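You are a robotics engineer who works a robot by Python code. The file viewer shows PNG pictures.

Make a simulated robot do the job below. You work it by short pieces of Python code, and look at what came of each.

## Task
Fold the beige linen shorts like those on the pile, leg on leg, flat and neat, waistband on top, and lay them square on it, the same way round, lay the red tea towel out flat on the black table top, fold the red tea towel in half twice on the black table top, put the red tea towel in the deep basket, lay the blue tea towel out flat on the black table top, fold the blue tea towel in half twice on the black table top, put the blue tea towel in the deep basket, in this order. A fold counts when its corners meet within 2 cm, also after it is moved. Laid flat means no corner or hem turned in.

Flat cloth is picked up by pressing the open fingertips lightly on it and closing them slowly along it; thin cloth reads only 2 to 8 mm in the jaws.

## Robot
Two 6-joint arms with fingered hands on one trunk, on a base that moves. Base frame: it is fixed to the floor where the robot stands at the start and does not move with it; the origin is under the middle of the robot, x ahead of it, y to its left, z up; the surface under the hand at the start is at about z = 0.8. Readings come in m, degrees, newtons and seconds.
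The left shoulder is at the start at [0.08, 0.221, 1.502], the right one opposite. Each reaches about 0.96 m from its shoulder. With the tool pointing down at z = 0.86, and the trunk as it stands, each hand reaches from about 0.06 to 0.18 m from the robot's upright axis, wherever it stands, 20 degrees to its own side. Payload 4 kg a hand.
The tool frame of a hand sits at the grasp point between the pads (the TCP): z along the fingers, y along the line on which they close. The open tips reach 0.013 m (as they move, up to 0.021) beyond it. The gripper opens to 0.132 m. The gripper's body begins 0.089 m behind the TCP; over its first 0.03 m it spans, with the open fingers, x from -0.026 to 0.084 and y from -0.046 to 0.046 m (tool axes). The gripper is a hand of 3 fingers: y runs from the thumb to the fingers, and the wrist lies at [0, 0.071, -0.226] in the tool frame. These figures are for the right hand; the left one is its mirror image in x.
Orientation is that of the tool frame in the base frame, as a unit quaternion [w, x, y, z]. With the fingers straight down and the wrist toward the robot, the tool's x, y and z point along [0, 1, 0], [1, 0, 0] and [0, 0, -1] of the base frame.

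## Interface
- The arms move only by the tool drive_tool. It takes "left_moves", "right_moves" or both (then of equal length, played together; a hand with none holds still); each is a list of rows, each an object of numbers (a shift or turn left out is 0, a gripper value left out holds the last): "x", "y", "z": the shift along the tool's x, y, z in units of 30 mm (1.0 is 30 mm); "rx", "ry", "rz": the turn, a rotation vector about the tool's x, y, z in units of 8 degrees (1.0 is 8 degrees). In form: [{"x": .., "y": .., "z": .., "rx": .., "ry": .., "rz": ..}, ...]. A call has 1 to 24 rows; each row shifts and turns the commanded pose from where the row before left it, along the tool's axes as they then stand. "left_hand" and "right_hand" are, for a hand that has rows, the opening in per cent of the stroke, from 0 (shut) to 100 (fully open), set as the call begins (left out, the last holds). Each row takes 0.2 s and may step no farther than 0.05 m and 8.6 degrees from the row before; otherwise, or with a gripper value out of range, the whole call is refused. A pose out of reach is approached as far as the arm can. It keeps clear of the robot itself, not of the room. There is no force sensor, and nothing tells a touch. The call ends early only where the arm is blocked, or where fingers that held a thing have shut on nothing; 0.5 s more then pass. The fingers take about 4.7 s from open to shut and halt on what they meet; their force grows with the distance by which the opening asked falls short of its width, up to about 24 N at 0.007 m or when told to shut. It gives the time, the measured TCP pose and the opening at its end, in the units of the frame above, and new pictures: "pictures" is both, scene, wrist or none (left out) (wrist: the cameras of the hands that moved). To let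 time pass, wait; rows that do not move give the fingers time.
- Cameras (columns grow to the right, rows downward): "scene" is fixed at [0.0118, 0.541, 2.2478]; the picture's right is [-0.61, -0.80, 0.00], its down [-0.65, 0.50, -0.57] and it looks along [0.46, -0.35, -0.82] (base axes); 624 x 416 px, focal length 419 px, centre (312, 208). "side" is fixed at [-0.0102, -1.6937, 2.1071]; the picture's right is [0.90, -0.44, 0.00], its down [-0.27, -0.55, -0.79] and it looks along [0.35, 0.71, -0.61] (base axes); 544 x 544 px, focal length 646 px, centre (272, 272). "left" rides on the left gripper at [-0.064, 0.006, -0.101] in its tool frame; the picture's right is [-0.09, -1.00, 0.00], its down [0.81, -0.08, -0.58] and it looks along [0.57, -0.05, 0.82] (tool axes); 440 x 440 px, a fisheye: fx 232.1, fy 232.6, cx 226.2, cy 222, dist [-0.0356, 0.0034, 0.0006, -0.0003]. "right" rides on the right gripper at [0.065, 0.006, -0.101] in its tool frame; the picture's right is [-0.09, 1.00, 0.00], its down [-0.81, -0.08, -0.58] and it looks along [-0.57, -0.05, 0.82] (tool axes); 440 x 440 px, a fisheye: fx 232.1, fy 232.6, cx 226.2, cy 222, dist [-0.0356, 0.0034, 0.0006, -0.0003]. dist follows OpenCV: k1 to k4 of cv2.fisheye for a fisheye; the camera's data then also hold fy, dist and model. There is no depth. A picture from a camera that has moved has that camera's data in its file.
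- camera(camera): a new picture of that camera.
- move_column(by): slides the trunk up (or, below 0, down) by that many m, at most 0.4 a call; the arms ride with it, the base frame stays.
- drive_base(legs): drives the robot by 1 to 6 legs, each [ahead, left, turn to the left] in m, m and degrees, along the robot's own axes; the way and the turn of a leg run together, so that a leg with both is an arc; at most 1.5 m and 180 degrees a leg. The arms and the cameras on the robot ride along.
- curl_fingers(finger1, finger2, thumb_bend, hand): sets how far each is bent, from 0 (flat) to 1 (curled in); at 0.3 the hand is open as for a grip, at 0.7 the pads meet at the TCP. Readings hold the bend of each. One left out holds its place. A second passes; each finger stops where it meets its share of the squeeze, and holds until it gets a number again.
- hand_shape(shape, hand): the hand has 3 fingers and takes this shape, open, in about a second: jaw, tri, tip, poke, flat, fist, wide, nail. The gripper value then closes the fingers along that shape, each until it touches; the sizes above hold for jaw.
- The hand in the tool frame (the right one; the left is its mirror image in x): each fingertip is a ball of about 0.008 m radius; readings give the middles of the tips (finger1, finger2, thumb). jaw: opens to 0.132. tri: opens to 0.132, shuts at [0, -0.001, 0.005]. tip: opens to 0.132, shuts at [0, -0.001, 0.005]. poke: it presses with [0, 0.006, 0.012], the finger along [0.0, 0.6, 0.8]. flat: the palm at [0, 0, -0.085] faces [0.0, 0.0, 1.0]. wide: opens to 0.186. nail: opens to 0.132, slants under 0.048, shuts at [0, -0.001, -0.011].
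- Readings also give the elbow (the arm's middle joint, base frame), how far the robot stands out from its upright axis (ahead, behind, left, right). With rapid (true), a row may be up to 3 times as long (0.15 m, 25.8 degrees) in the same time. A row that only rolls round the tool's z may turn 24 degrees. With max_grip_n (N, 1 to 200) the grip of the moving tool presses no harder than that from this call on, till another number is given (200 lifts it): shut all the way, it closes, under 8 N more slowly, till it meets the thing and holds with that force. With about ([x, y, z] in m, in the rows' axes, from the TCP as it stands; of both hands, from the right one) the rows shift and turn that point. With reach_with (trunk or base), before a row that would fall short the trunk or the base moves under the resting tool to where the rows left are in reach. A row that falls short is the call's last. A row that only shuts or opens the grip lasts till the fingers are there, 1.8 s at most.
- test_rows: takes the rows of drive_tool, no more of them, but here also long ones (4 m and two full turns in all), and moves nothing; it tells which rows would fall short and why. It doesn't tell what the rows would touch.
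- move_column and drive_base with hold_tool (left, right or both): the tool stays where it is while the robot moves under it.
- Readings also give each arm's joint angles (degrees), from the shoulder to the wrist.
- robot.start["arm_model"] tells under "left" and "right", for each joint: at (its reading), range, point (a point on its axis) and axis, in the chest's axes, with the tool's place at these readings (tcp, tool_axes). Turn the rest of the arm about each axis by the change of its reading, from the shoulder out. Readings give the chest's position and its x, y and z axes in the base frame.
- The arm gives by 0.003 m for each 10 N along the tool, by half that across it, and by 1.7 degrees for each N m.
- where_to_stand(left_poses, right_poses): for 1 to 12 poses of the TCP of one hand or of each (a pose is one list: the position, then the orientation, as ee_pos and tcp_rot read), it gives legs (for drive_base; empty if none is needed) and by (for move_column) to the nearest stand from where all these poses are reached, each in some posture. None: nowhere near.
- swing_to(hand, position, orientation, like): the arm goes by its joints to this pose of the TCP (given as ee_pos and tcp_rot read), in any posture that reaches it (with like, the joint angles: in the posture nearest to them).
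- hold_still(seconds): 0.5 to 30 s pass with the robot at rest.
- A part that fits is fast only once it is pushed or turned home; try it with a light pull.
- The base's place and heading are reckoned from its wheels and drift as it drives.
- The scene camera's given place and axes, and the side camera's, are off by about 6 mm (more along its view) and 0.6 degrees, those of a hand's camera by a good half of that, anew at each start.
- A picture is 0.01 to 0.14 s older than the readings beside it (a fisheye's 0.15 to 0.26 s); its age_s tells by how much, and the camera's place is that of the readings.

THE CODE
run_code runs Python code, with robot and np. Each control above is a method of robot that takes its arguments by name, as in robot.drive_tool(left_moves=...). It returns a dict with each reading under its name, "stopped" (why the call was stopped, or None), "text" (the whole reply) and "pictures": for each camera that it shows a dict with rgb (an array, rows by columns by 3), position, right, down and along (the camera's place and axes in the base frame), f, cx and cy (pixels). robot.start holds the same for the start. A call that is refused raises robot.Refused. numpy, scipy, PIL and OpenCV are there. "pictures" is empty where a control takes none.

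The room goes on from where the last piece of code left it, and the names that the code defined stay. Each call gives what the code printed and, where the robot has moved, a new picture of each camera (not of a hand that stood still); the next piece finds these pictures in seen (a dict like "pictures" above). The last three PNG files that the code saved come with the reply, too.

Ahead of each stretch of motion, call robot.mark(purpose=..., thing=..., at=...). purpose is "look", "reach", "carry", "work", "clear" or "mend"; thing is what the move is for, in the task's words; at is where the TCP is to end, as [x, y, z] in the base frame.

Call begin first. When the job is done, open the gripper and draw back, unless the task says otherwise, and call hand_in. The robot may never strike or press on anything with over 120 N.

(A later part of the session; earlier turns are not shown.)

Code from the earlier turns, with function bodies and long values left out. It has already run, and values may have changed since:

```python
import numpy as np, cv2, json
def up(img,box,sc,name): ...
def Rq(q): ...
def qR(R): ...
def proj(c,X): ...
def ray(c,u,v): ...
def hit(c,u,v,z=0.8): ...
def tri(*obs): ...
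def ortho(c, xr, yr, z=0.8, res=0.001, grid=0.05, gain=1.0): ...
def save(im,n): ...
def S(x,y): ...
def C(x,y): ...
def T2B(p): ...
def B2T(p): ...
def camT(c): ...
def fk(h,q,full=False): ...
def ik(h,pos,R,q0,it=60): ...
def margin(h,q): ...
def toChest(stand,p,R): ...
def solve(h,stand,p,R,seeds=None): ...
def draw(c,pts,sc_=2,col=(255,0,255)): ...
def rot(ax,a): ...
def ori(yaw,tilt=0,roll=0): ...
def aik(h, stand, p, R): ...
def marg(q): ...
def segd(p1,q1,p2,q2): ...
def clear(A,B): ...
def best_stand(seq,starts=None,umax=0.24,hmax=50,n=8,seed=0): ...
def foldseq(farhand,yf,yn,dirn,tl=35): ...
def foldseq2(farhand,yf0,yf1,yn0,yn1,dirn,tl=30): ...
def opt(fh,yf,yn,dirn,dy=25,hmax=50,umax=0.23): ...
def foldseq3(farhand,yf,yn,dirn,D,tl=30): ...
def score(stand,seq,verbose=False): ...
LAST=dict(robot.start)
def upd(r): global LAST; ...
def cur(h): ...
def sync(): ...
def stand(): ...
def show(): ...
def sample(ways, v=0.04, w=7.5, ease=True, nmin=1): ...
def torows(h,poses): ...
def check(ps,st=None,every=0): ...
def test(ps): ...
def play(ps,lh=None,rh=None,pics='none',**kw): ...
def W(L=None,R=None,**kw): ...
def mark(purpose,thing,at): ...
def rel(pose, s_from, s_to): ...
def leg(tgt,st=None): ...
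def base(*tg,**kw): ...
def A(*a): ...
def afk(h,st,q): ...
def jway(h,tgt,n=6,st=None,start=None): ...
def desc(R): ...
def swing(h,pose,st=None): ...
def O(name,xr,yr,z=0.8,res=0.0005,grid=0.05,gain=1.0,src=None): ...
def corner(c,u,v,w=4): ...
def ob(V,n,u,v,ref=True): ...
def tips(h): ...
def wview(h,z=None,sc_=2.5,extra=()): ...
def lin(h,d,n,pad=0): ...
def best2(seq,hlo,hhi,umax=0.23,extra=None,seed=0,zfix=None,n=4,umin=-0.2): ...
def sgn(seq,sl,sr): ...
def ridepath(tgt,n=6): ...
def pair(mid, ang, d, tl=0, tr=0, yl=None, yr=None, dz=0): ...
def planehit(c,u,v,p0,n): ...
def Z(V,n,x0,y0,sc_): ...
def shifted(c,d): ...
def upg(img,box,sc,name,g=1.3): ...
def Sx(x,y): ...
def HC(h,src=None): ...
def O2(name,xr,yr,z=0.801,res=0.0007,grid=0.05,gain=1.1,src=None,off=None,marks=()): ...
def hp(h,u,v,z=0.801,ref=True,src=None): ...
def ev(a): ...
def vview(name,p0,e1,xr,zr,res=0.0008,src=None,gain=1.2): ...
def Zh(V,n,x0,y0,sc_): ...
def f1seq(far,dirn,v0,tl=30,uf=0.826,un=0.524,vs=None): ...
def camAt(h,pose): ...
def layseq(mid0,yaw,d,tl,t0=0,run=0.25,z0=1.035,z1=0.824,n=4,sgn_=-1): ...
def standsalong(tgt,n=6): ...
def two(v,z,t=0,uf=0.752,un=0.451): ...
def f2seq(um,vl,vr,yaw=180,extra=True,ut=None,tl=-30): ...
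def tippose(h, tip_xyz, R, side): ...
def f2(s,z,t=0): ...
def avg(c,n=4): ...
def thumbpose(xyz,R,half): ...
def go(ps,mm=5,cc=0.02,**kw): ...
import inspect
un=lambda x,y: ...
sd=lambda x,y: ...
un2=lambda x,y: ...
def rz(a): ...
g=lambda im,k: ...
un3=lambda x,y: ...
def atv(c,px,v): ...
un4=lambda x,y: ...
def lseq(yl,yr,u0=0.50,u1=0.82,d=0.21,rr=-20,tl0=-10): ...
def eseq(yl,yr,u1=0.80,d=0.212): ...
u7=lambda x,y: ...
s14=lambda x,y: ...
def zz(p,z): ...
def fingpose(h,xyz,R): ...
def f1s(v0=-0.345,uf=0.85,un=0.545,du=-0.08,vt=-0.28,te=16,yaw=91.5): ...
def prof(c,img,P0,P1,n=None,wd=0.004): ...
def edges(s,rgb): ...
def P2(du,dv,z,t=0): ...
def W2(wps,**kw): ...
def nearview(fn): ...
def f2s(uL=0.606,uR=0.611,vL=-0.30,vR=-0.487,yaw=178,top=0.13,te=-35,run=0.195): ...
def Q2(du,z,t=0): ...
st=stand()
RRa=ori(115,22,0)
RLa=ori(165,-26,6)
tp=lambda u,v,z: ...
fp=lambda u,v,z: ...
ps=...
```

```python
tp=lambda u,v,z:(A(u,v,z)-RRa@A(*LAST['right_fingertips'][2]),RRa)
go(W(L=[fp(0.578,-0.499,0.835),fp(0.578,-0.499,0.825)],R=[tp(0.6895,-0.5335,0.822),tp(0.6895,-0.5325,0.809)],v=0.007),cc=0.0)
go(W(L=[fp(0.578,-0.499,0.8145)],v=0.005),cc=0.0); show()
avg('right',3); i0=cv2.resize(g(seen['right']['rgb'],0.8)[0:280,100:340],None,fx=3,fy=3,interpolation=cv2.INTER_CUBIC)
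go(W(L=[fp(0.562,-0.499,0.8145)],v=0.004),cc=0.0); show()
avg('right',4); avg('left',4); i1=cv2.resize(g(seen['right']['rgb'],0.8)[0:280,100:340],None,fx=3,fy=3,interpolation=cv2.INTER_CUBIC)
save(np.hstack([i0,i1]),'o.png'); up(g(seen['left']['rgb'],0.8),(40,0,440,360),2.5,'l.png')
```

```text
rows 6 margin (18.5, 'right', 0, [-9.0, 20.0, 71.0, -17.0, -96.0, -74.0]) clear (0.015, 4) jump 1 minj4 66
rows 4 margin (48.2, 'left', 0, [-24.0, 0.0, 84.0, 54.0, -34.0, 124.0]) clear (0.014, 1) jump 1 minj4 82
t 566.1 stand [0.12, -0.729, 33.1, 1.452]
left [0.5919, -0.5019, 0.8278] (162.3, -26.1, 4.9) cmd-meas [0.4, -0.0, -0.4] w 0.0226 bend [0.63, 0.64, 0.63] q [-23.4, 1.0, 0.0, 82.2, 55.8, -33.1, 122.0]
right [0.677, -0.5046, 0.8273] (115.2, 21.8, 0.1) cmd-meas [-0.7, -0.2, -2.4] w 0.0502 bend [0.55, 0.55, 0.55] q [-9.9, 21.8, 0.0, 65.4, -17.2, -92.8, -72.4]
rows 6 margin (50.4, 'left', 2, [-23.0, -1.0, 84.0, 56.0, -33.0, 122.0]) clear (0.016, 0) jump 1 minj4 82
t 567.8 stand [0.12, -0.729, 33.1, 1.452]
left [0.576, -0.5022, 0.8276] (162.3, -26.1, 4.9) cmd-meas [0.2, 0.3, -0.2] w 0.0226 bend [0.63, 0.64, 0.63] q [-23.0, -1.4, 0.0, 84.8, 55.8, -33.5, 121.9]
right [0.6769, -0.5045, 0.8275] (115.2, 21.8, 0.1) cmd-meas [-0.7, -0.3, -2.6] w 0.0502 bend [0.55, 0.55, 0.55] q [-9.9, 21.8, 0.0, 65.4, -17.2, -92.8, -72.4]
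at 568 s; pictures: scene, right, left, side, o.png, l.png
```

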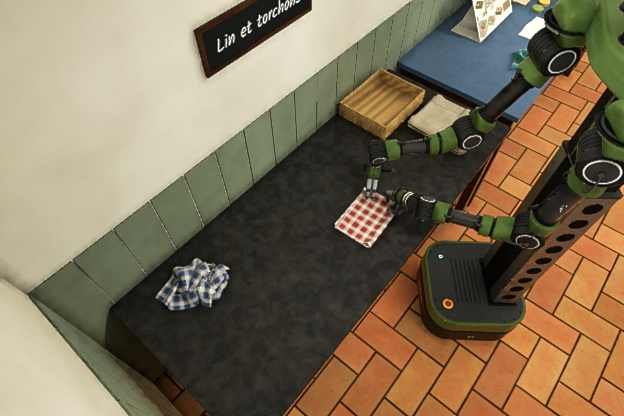

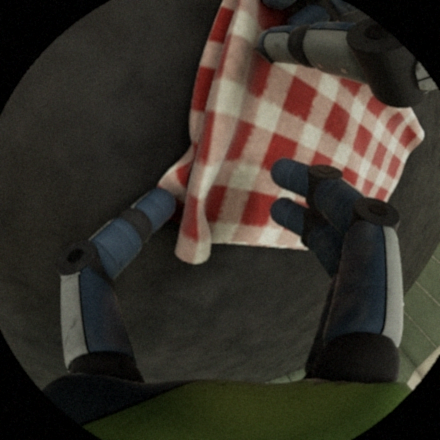

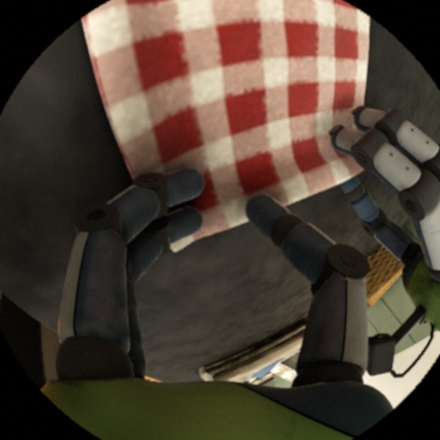

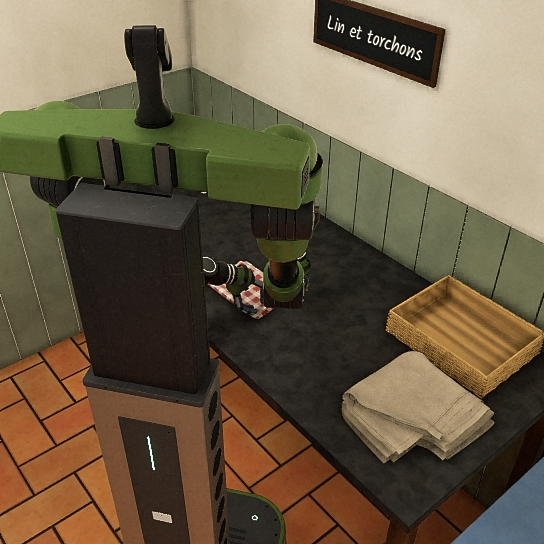

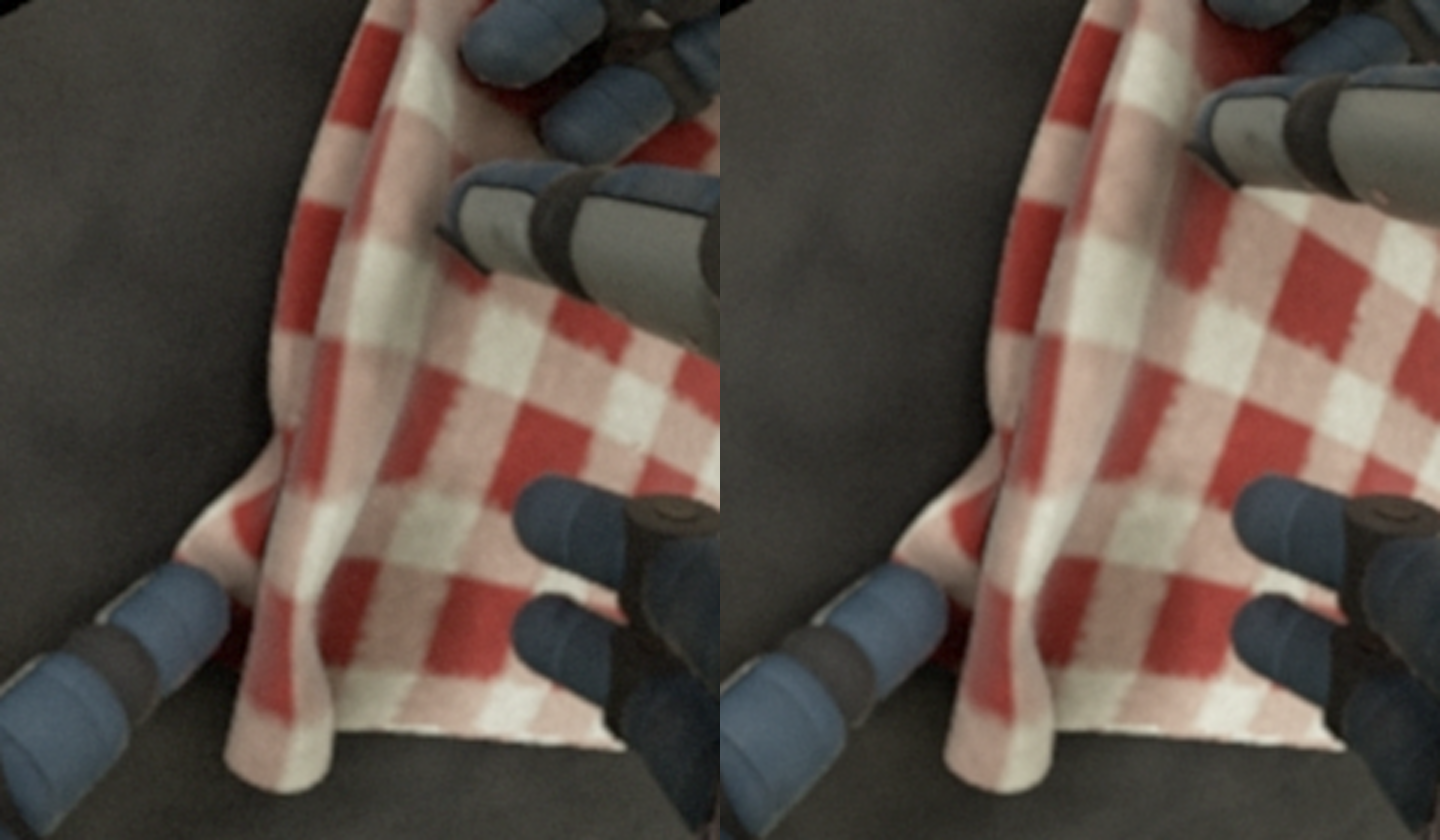

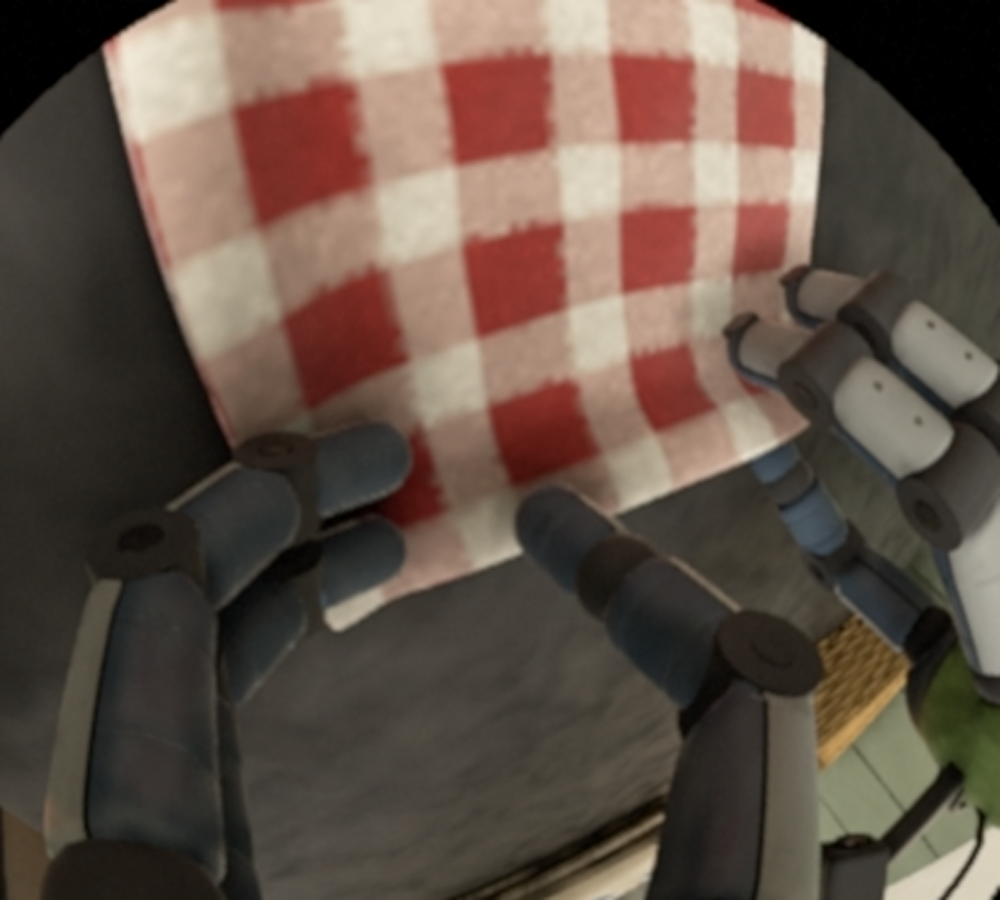

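```python
go(W(L=[fp(0.568,-0.499,0.826),fp(0.582,-0.499,0.824),fp(0.582,-0.499,0.8108)],v=0.008),cc=0.0); show()
go(W(L=[fp(0.572,-0.499,0.8108)],v=0.003),cc=0.0); show()
avg('right',4); avg('left',4); i2=cv2.resize(g(seen['right']['rgb'],0.8)[0:280,100:340],None,fx=3,fy=3,interpolation=cv2.INTER_CUBIC)
save(np.hstack([i1,i2]),'o.png'); up(g(seen['left']['rgb'],0.8),(40,0,440,360),2.5,'l.png')
```

```text
rows 7 margin (47.5, 'left', 2, [-24.0, -1.0, 85.0, 54.0, -34.0, 125.0]) clear (0.01, 4) jump 2 minj4 81
t 569.8 stand [0.12, -0.729, 33.1, 1.452]
left [0.596, -0.502, 0.8248] (162.3, -26.1, 4.9) cmd-meas [0.2, 0.1, -1.1] w 0.0226 bend [0.63, 0.64, 0.63] q [-23.5, 1.8, 0.0, 80.7, 56.6, -32.6, 121.1]
right [0.6771, -0.5044, 0.8278] (115.2, 21.8, 0.1) cmd-meas [-0.8, -0.4, -2.9] w 0.0499 bend [0.55, 0.55, 0.55] q [-9.9, 21.8, 0.0, 65.5, -17.2, -92.8, -72.4]
rows 5 margin (51.5, 'left', 4, [-24.0, -0.0, 82.0, 57.0, -32.0, 121.0]) clear (0.011, 0) jump 0 minj4 81
t 571.1 stand [0.12, -0.729, 33.1, 1.452]
left [0.5873, -0.5025, 0.8237] (162.3, -26.1, 4.9) cmd-meas [-0.5, 0.4, -0.4] w 0.023 bend [0.64, 0.64, 0.63] q [-23.3, 0.4, 0.0, 82.1, 56.7, -32.7, 120.9]
right [0.677, -0.5045, 0.8278] (115.2, 21.8, 0.1) cmd-meas [-0.8, -0.3, -2.9] w 0.0499 bend [0.55, 0.55, 0.55] q [-9.9, 21.8, 0.0, 65.5, -17.2, -92.8, -72.4]
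at 571 s; pictures: scene, left, side, o.png, l.png
```

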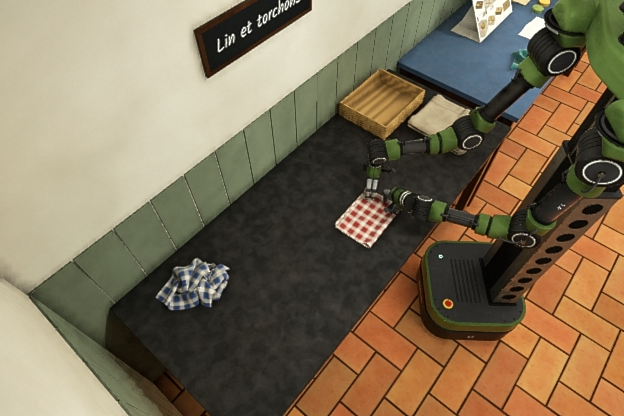

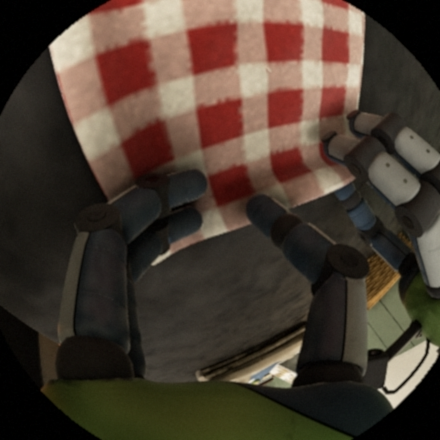

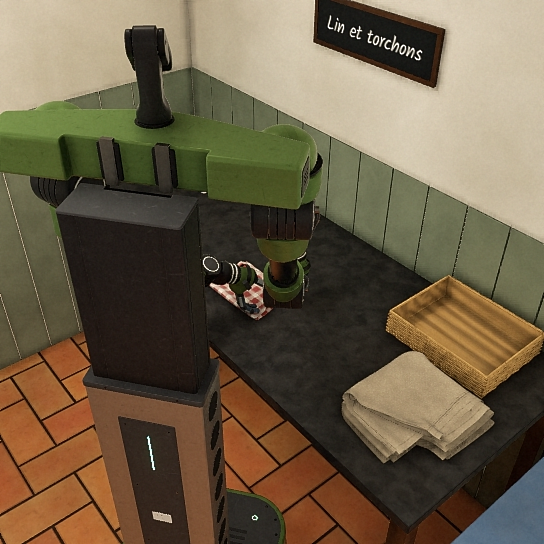

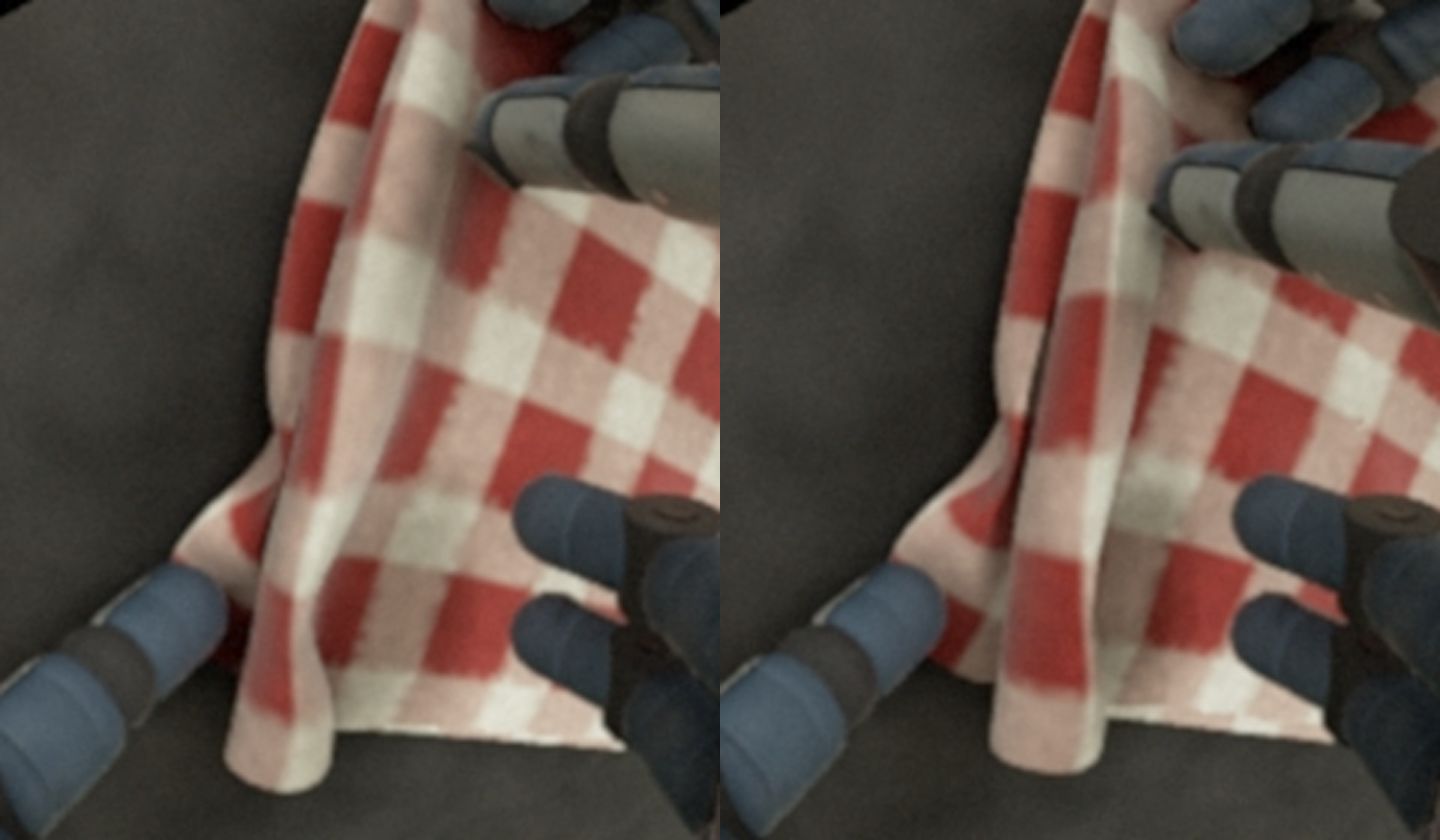

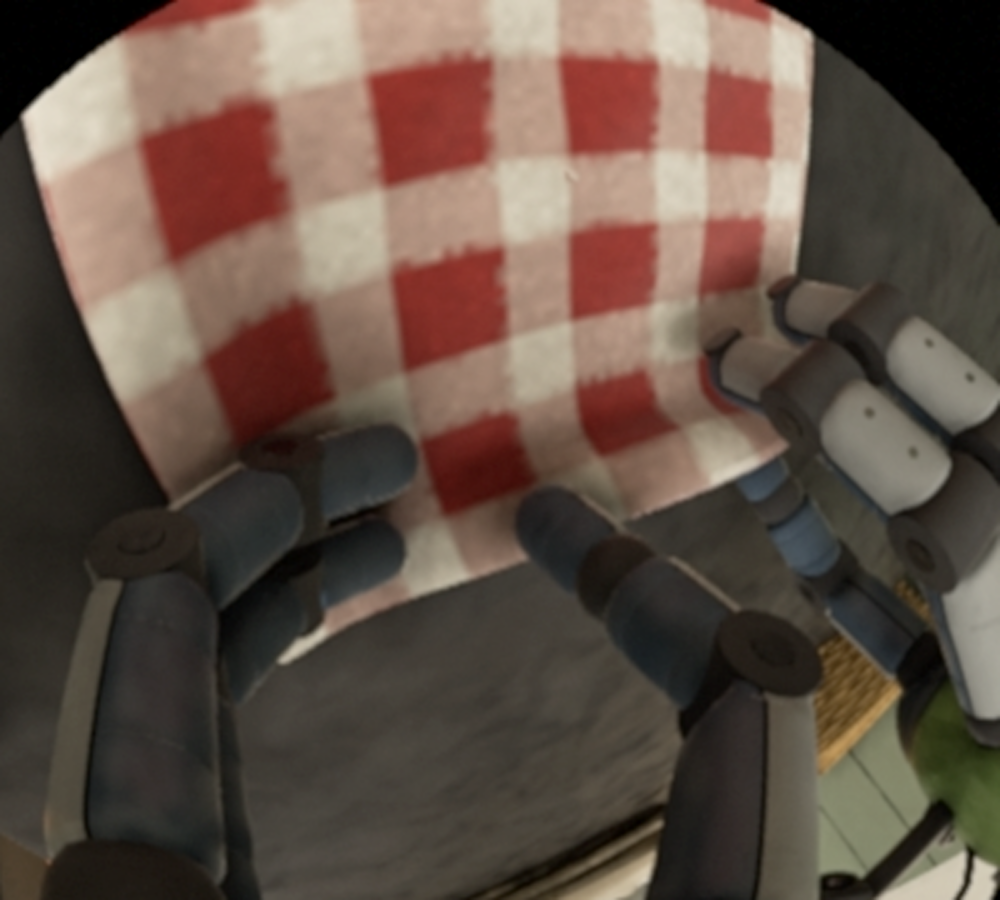

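```python
go(W(L=[fp(0.5625,-0.503,0.8103)],v=0.003),cc=0.0); show()
avg('right',4); avg('left',4); i3=cv2.resize(g(seen['right']['rgb'],0.8)[0:280,100:340],None,fx=3,fy=3,interpolation=cv2.INTER_CUBIC)
save(np.hstack([i2,i3]),'o.png'); up(g(seen['left']['rgb'],0.8),(40,0,440,360),2.5,'l.png'); avg('scene',5); up(seen['scene']['rgb'],(320,170,420,260),9,'s.png')
```

```text
rows 6 margin (51.2, 'left', 5, [-24.0, -2.0, 84.0, 57.0, -32.0, 121.0]) clear (0.021, 0) jump 0 minj4 82
t 572.9 stand [0.12, -0.729, 33.1, 1.452]
left [0.5772, -0.506, 0.8239] (162.2, -26.1, 4.8) cmd-meas [-0.3, 0.2, -1.6] w 0.0226 bend [0.64, 0.64, 0.63] q [-23.6, -1.2, 0.0, 83.9, 56.2, -32.6, 121.5]
right [0.677, -0.5044, 0.8276] (115.2, 21.8, 0.1) cmd-meas [-0.7, -0.4, -2.7] w 0.0506 bend [0.55, 0.55, 0.55] q [-9.9, 21.8, 0.0, 65.4, -17.2, -92.8, -72.5]
at 573 s; pictures: scene, left, side, o.png, l.png, s.png
```

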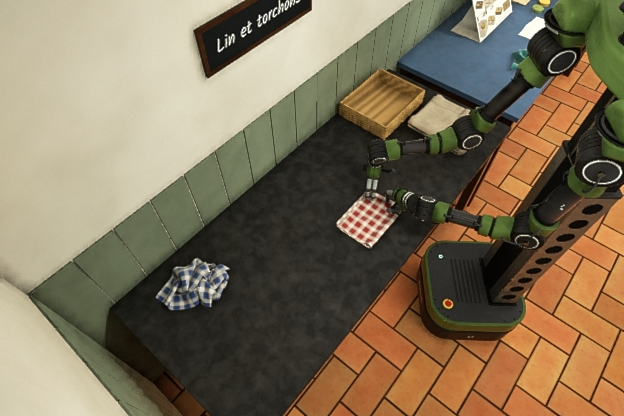

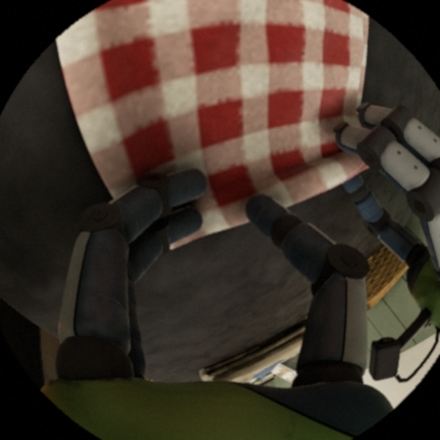

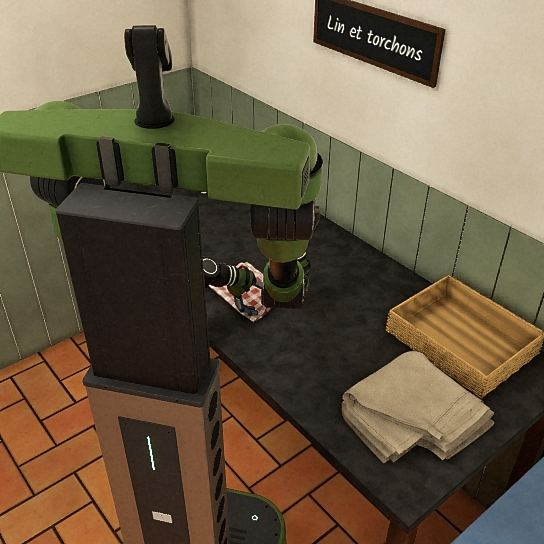

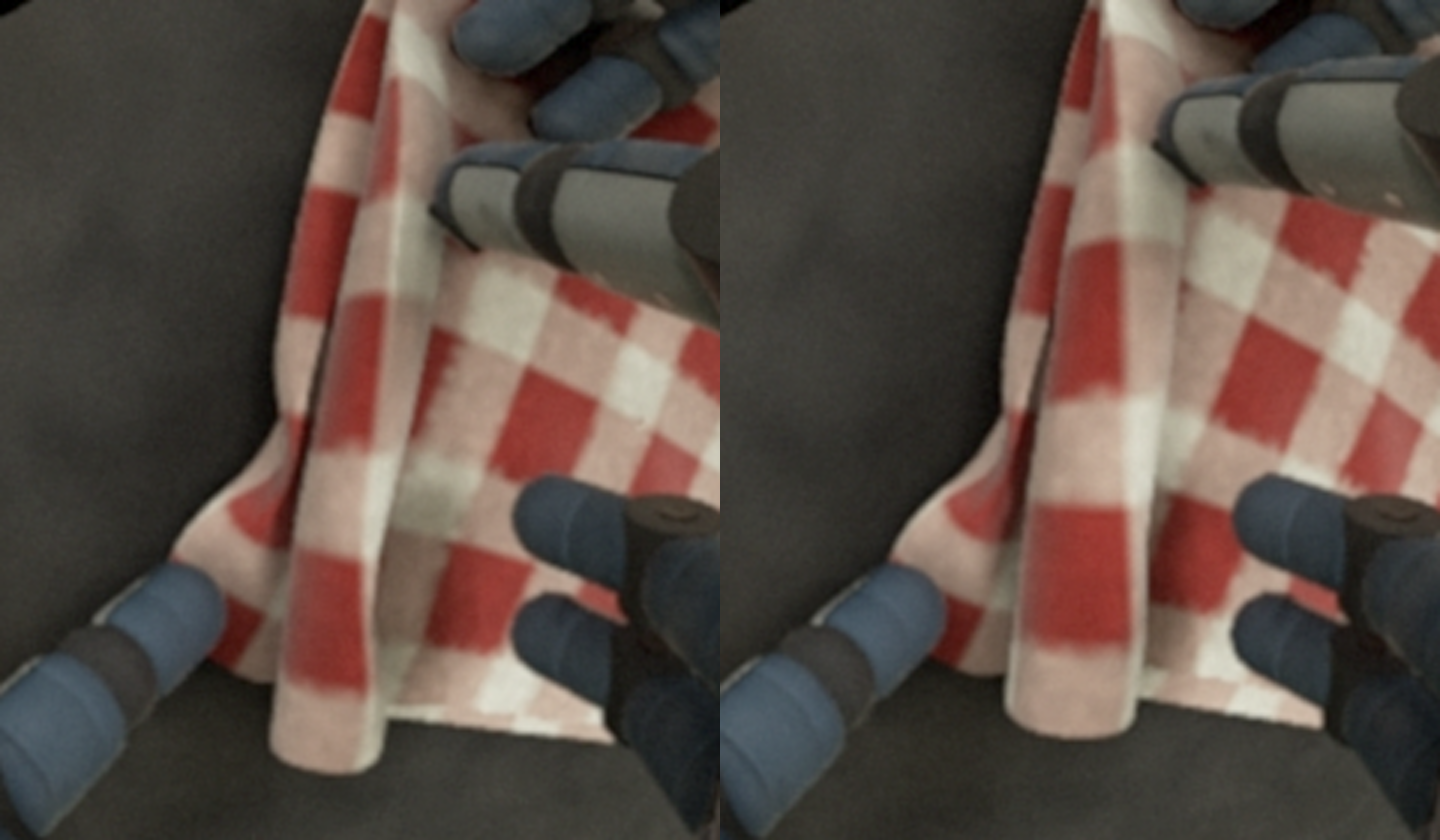

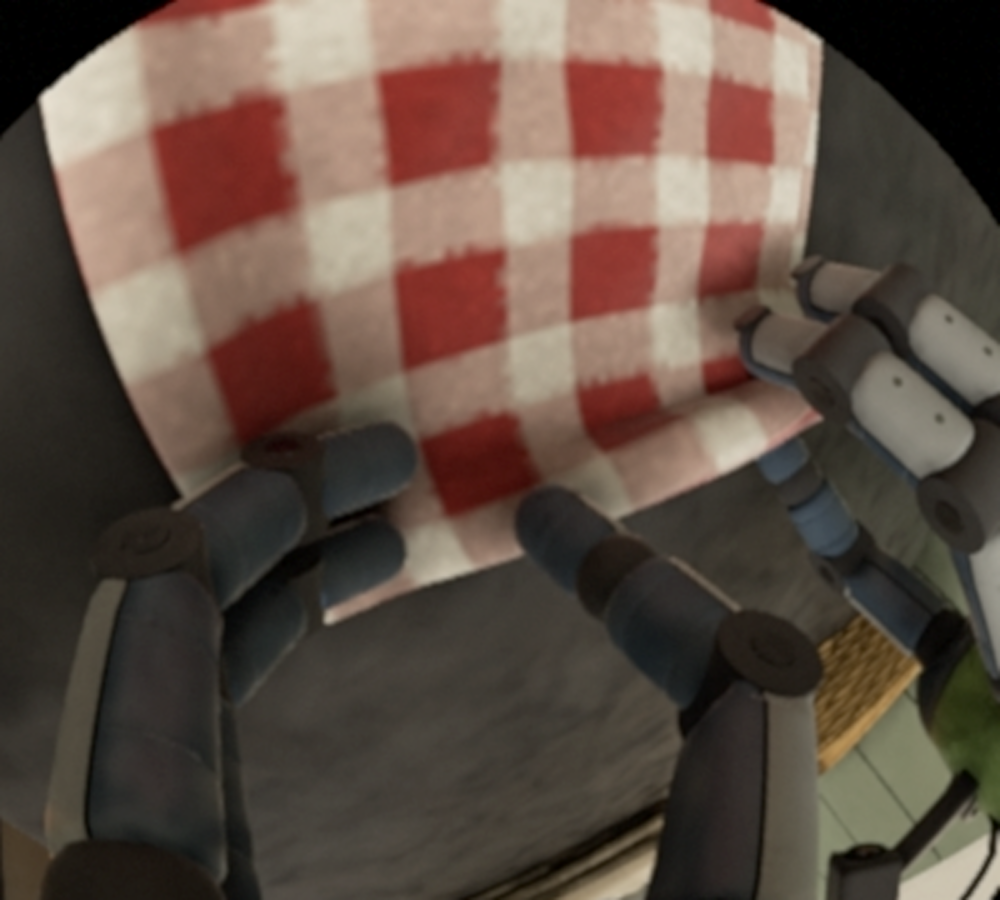

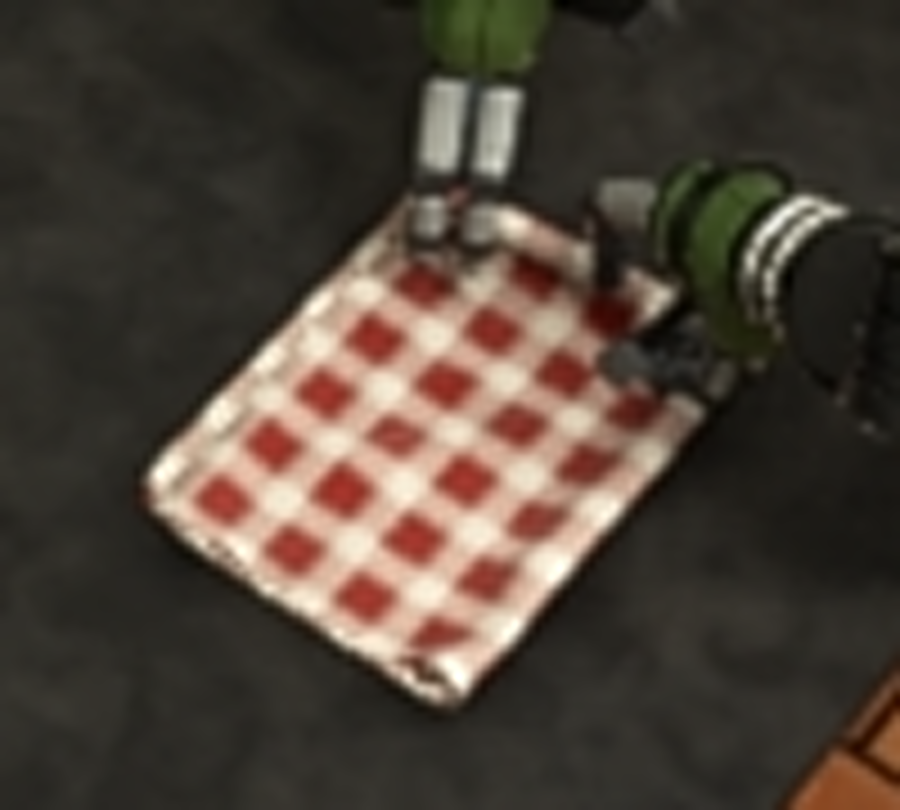

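```python
mark('clear','red tea towel',A(0.68,-0.305,0.885))
ps=W(L=[fp(0.562,-0.50,0.84),(A(0.60,-0.42,0.885),ori(168,-12,3)),(A(0.685,-0.305,0.875),ori(172,0))],R=[tp(0.69,-0.535,0.84),(A(0.685,-0.515,0.875),ori(145,10)),(A(0.68,-0.51,0.885),ori(170,0))],v=0.022,w=6)
go(ps,cc=0.01,rh=16); show()
avg('left',8); avg('right',8); Lprev=seen['left']; Rprev=seen['right']
save(np.hstack([cv2.resize(g(seen[h]['rgb'],0.8)[60:400,:],None,fx=1.7,fy=1.7,interpolation=cv2.INTER_CUBIC) for h in('left','right')]),'p.png')
save(np.hstack([O2('left',(0.51,0.76),(-0.39,-0.25),z=0.807,res=0.00025,grid=0.01),O2('right',(0.51,0.76),(-0.56,-0.42),z=0.81,res=0.00025,grid=0.01)]),'o.png')
```

```text
rows 15 margin (17.6, 'right', 1, [-9.0, 20.0, 72.0, -17.0, -97.0, -74.0]) clear (0.03, 0) jump 7 minj4 50
t 576.5 stand [0.12, -0.729, 33.1, 1.452]
left [0.6851, -0.3045, 0.8753] (172.0, -0.1, -0.1) cmd-meas [-0.1, -0.5, -0.3] w 0.0229 bend [0.63, 0.64, 0.63] q [-12.4, 34.6, 0.0, 51.2, 23.0, -51.6, 142.6]
right [0.6805, -0.5101, 0.8854] (170.0, 0.0, 0.0) cmd-meas [-0.5, 0.1, -0.4] w 0.0211 bend [0.64, 0.64, 0.64] q [-18.1, 15.3, 0.0, 83.0, -35.0, -78.5, -118.0]
at 577 s; pictures: scene, right, left, side, p.png, o.png
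```

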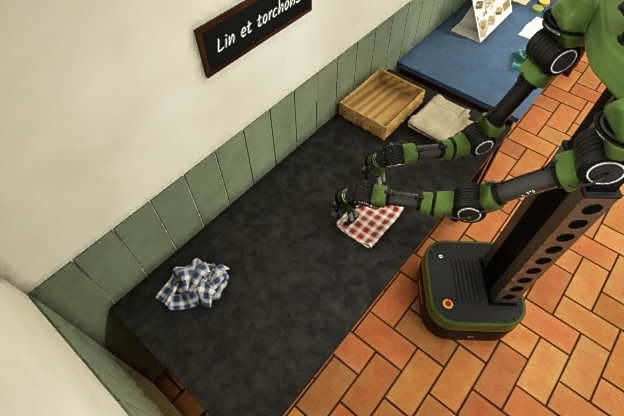

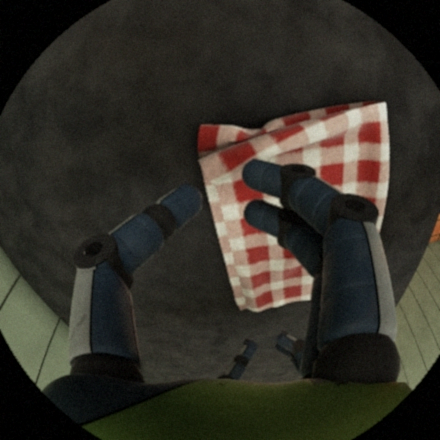

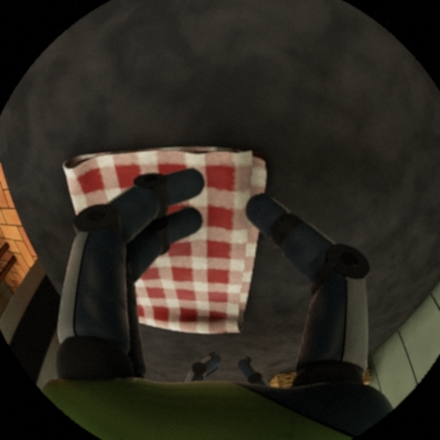

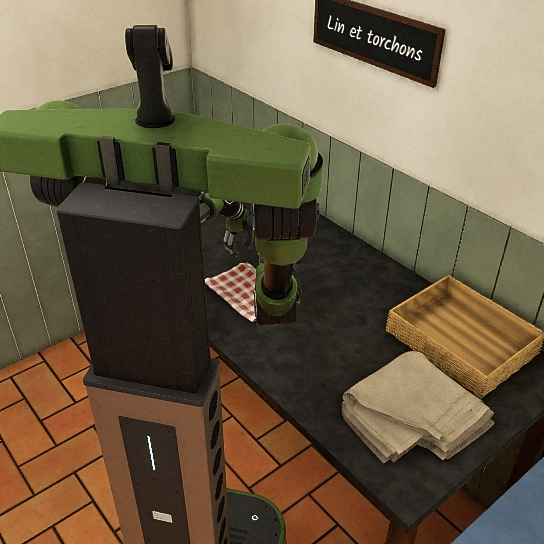

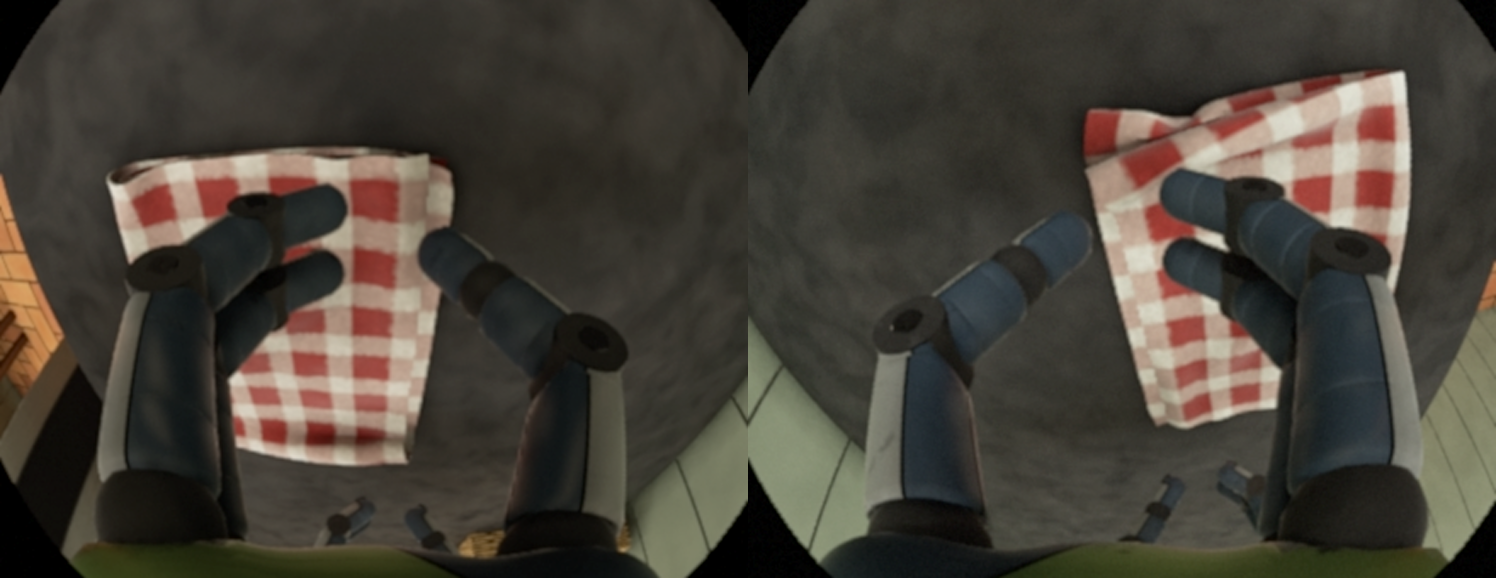

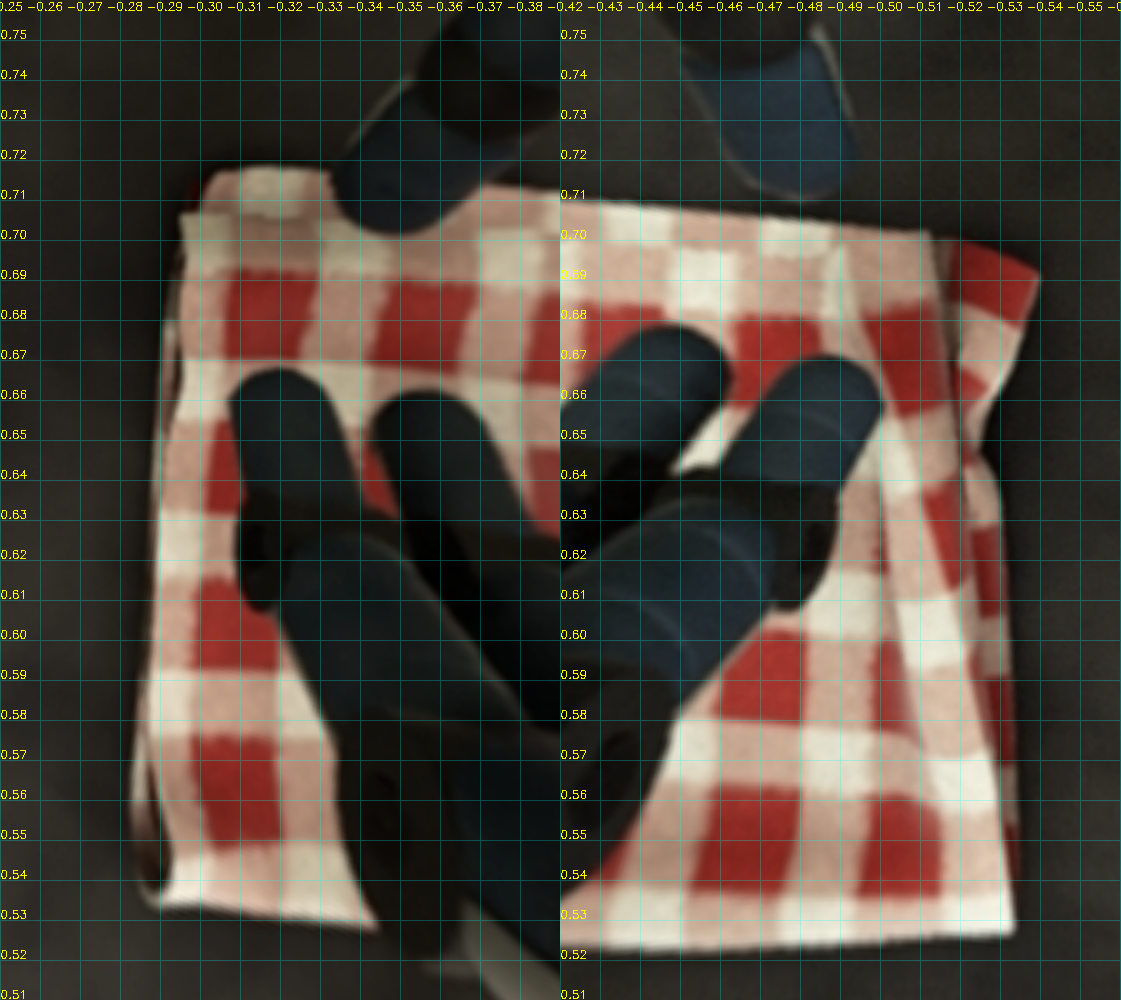

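```python
print(stand()); show()
```

```text
(np.float64(0.12019586664290456), np.float64(-0.7288735512021006), 33.1, 1.4524)
t 576.5 stand [0.12, -0.729, 33.1, 1.452]
left [0.6851, -0.3045, 0.8753] (172.0, -0.1, -0.1) cmd-meas [-0.1, -0.5, -0.3] w 0.0229 bend [0.63, 0.64, 0.63] q [-12.4, 34.6, 0.0, 51.2, 23.0, -51.6, 142.6]
right [0.6805, -0.5101, 0.8854] (170.0, 0.0, 0.0) cmd-meas [-0.5, 0.1, -0.4] w 0.0211 bend [0.64, 0.64, 0.64] q [-18.1, 15.3, 0.0, 83.0, -35.0, -78.5, -118.0]
at 577 s; pictures: none, as the robot has not moved
```

```python
for c in ['scene','side','left','right']: avg(c,4)
from PIL import Image
a=Image.fromarray(seen['scene']['rgb']).resize((1248,832),Image.LANCZOS); a.save('/tmp/a.png')
b=Image.fromarray(seen['side']['rgb']).resize((1088,1088),Image.LANCZOS); b.save('/tmp/b.png')
im=np.hstack([g(seen['left']['rgb'],0.7),g(seen['right']['rgb'],0.7)])
Image.fromarray(im).resize((1760,880),Image.LANCZOS).save('/tmp/c.png')
```

```text
at 577 s; pictures: a.png, b.png, c.png
```

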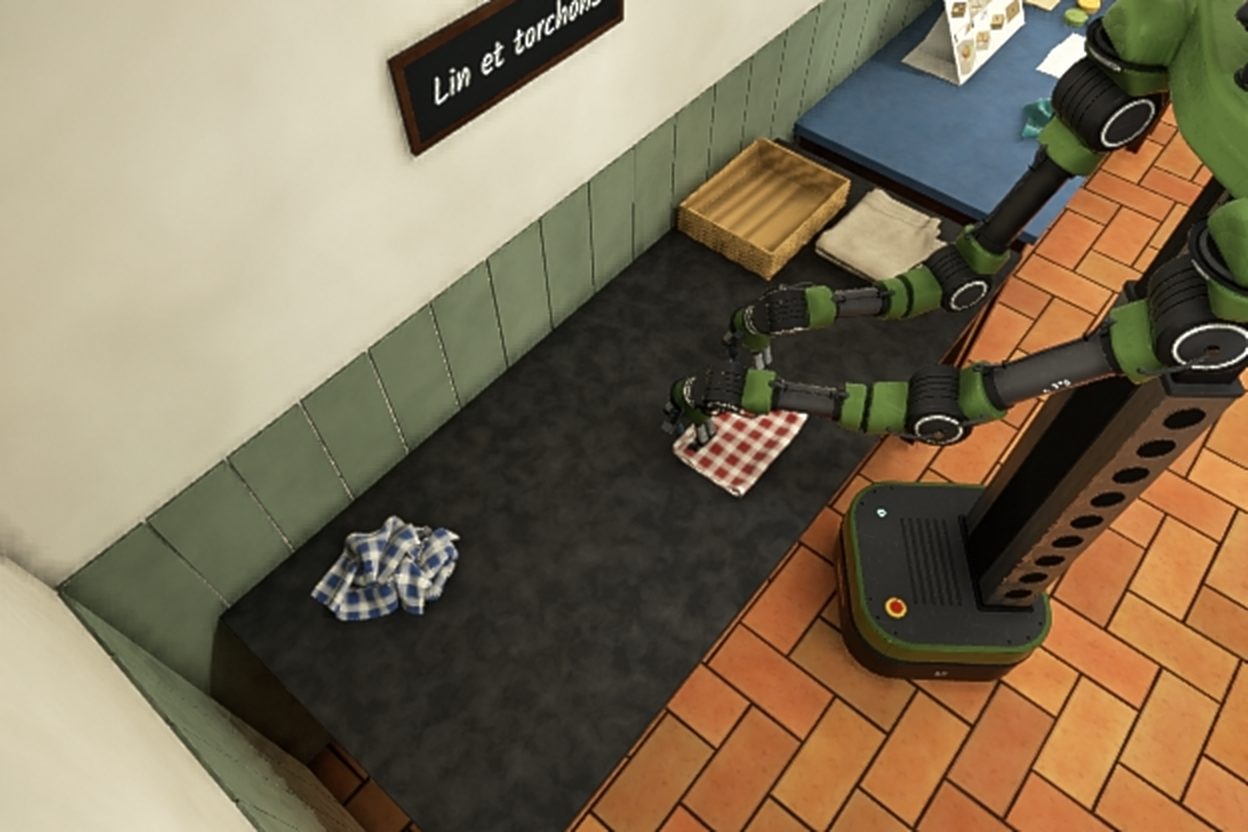

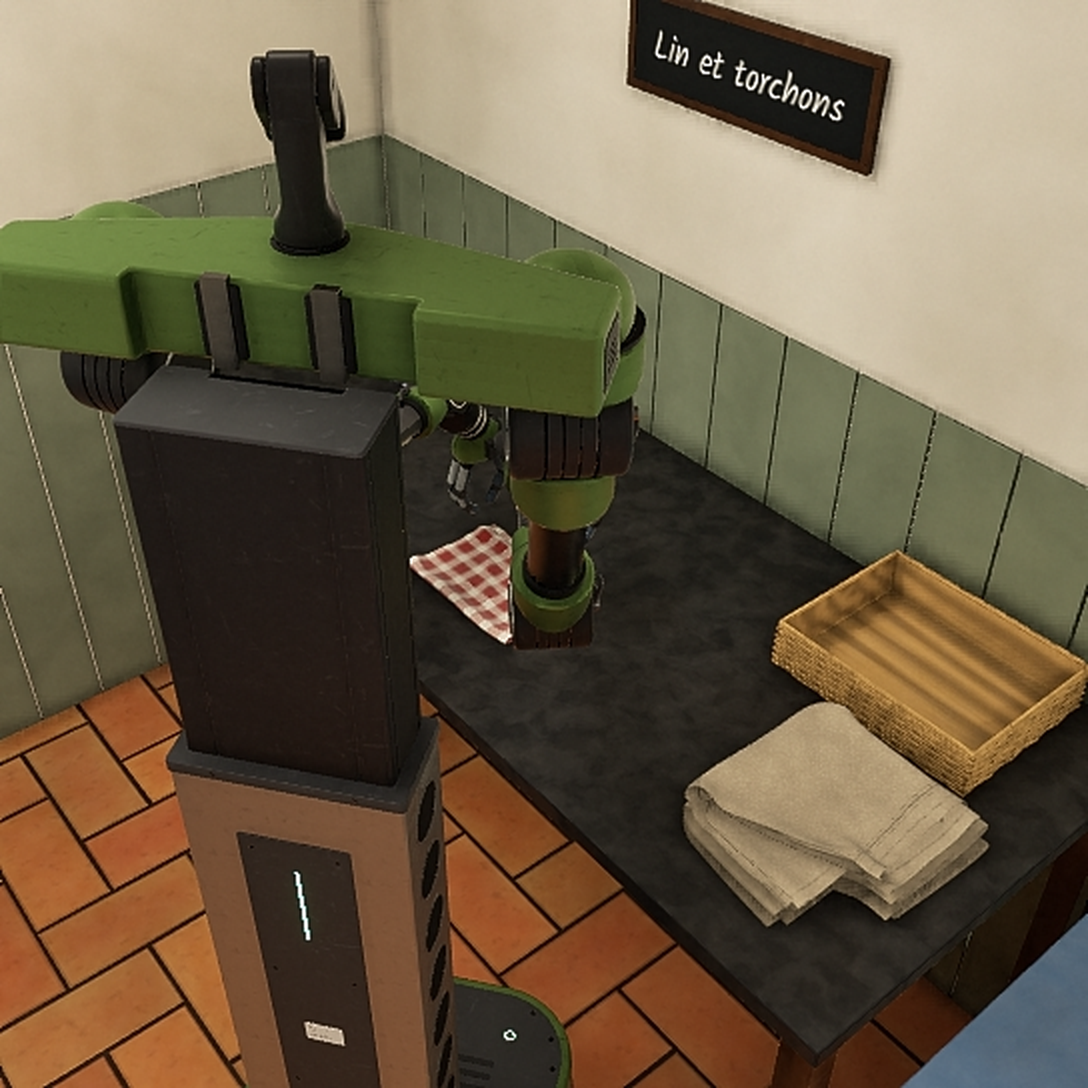

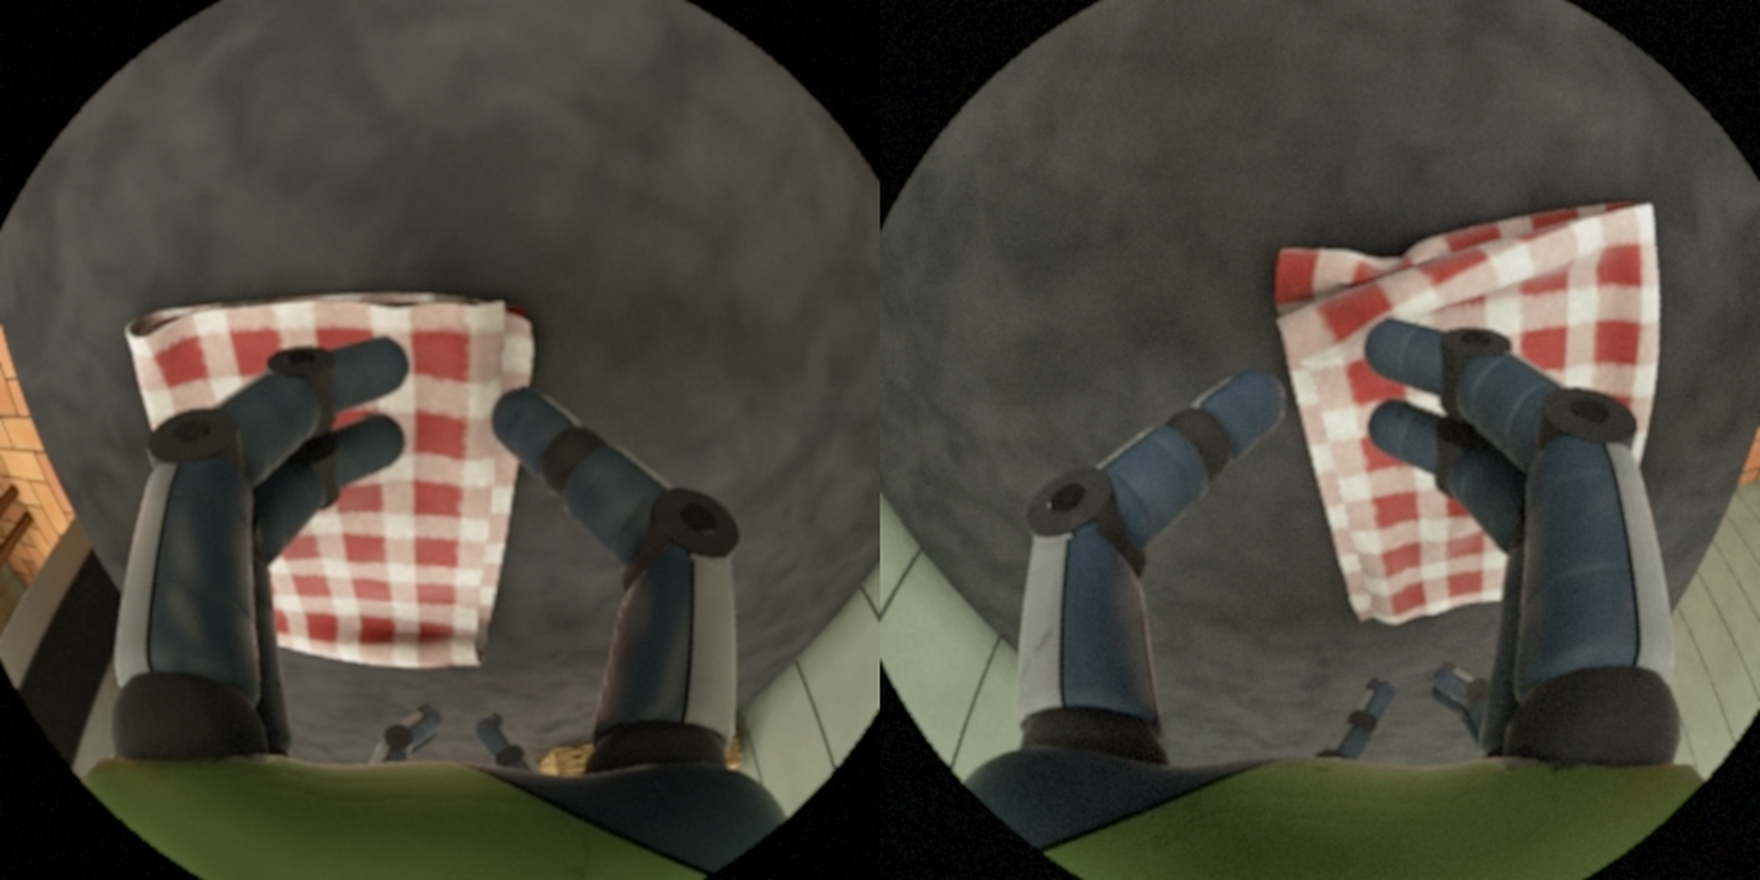

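```python
a=O2('left',(0.48,0.76),(-0.60,-0.25),z=0.81,res=0.0004,grid=0.02)
b=O2('right',(0.48,0.76),(-0.60,-0.25),z=0.81,res=0.0004,grid=0.02)
save(np.hstack([a,b]),'/tmp/a.png')
up(g(seen['right']['rgb'],0.8),(180,80,400,330),5,'/tmp/b.png')
up(g(seen['left']['rgb'],0.8),(50,130,290,350),5,'/tmp/c.png')
print(HC('right')['position'],HC('left')['position'])
```

```text
[ 0.66277849 -0.56866913  0.98891182] [ 0.68972257 -0.24085505  0.97679086]
at 577 s; pictures: a.png, b.png, c.png
```

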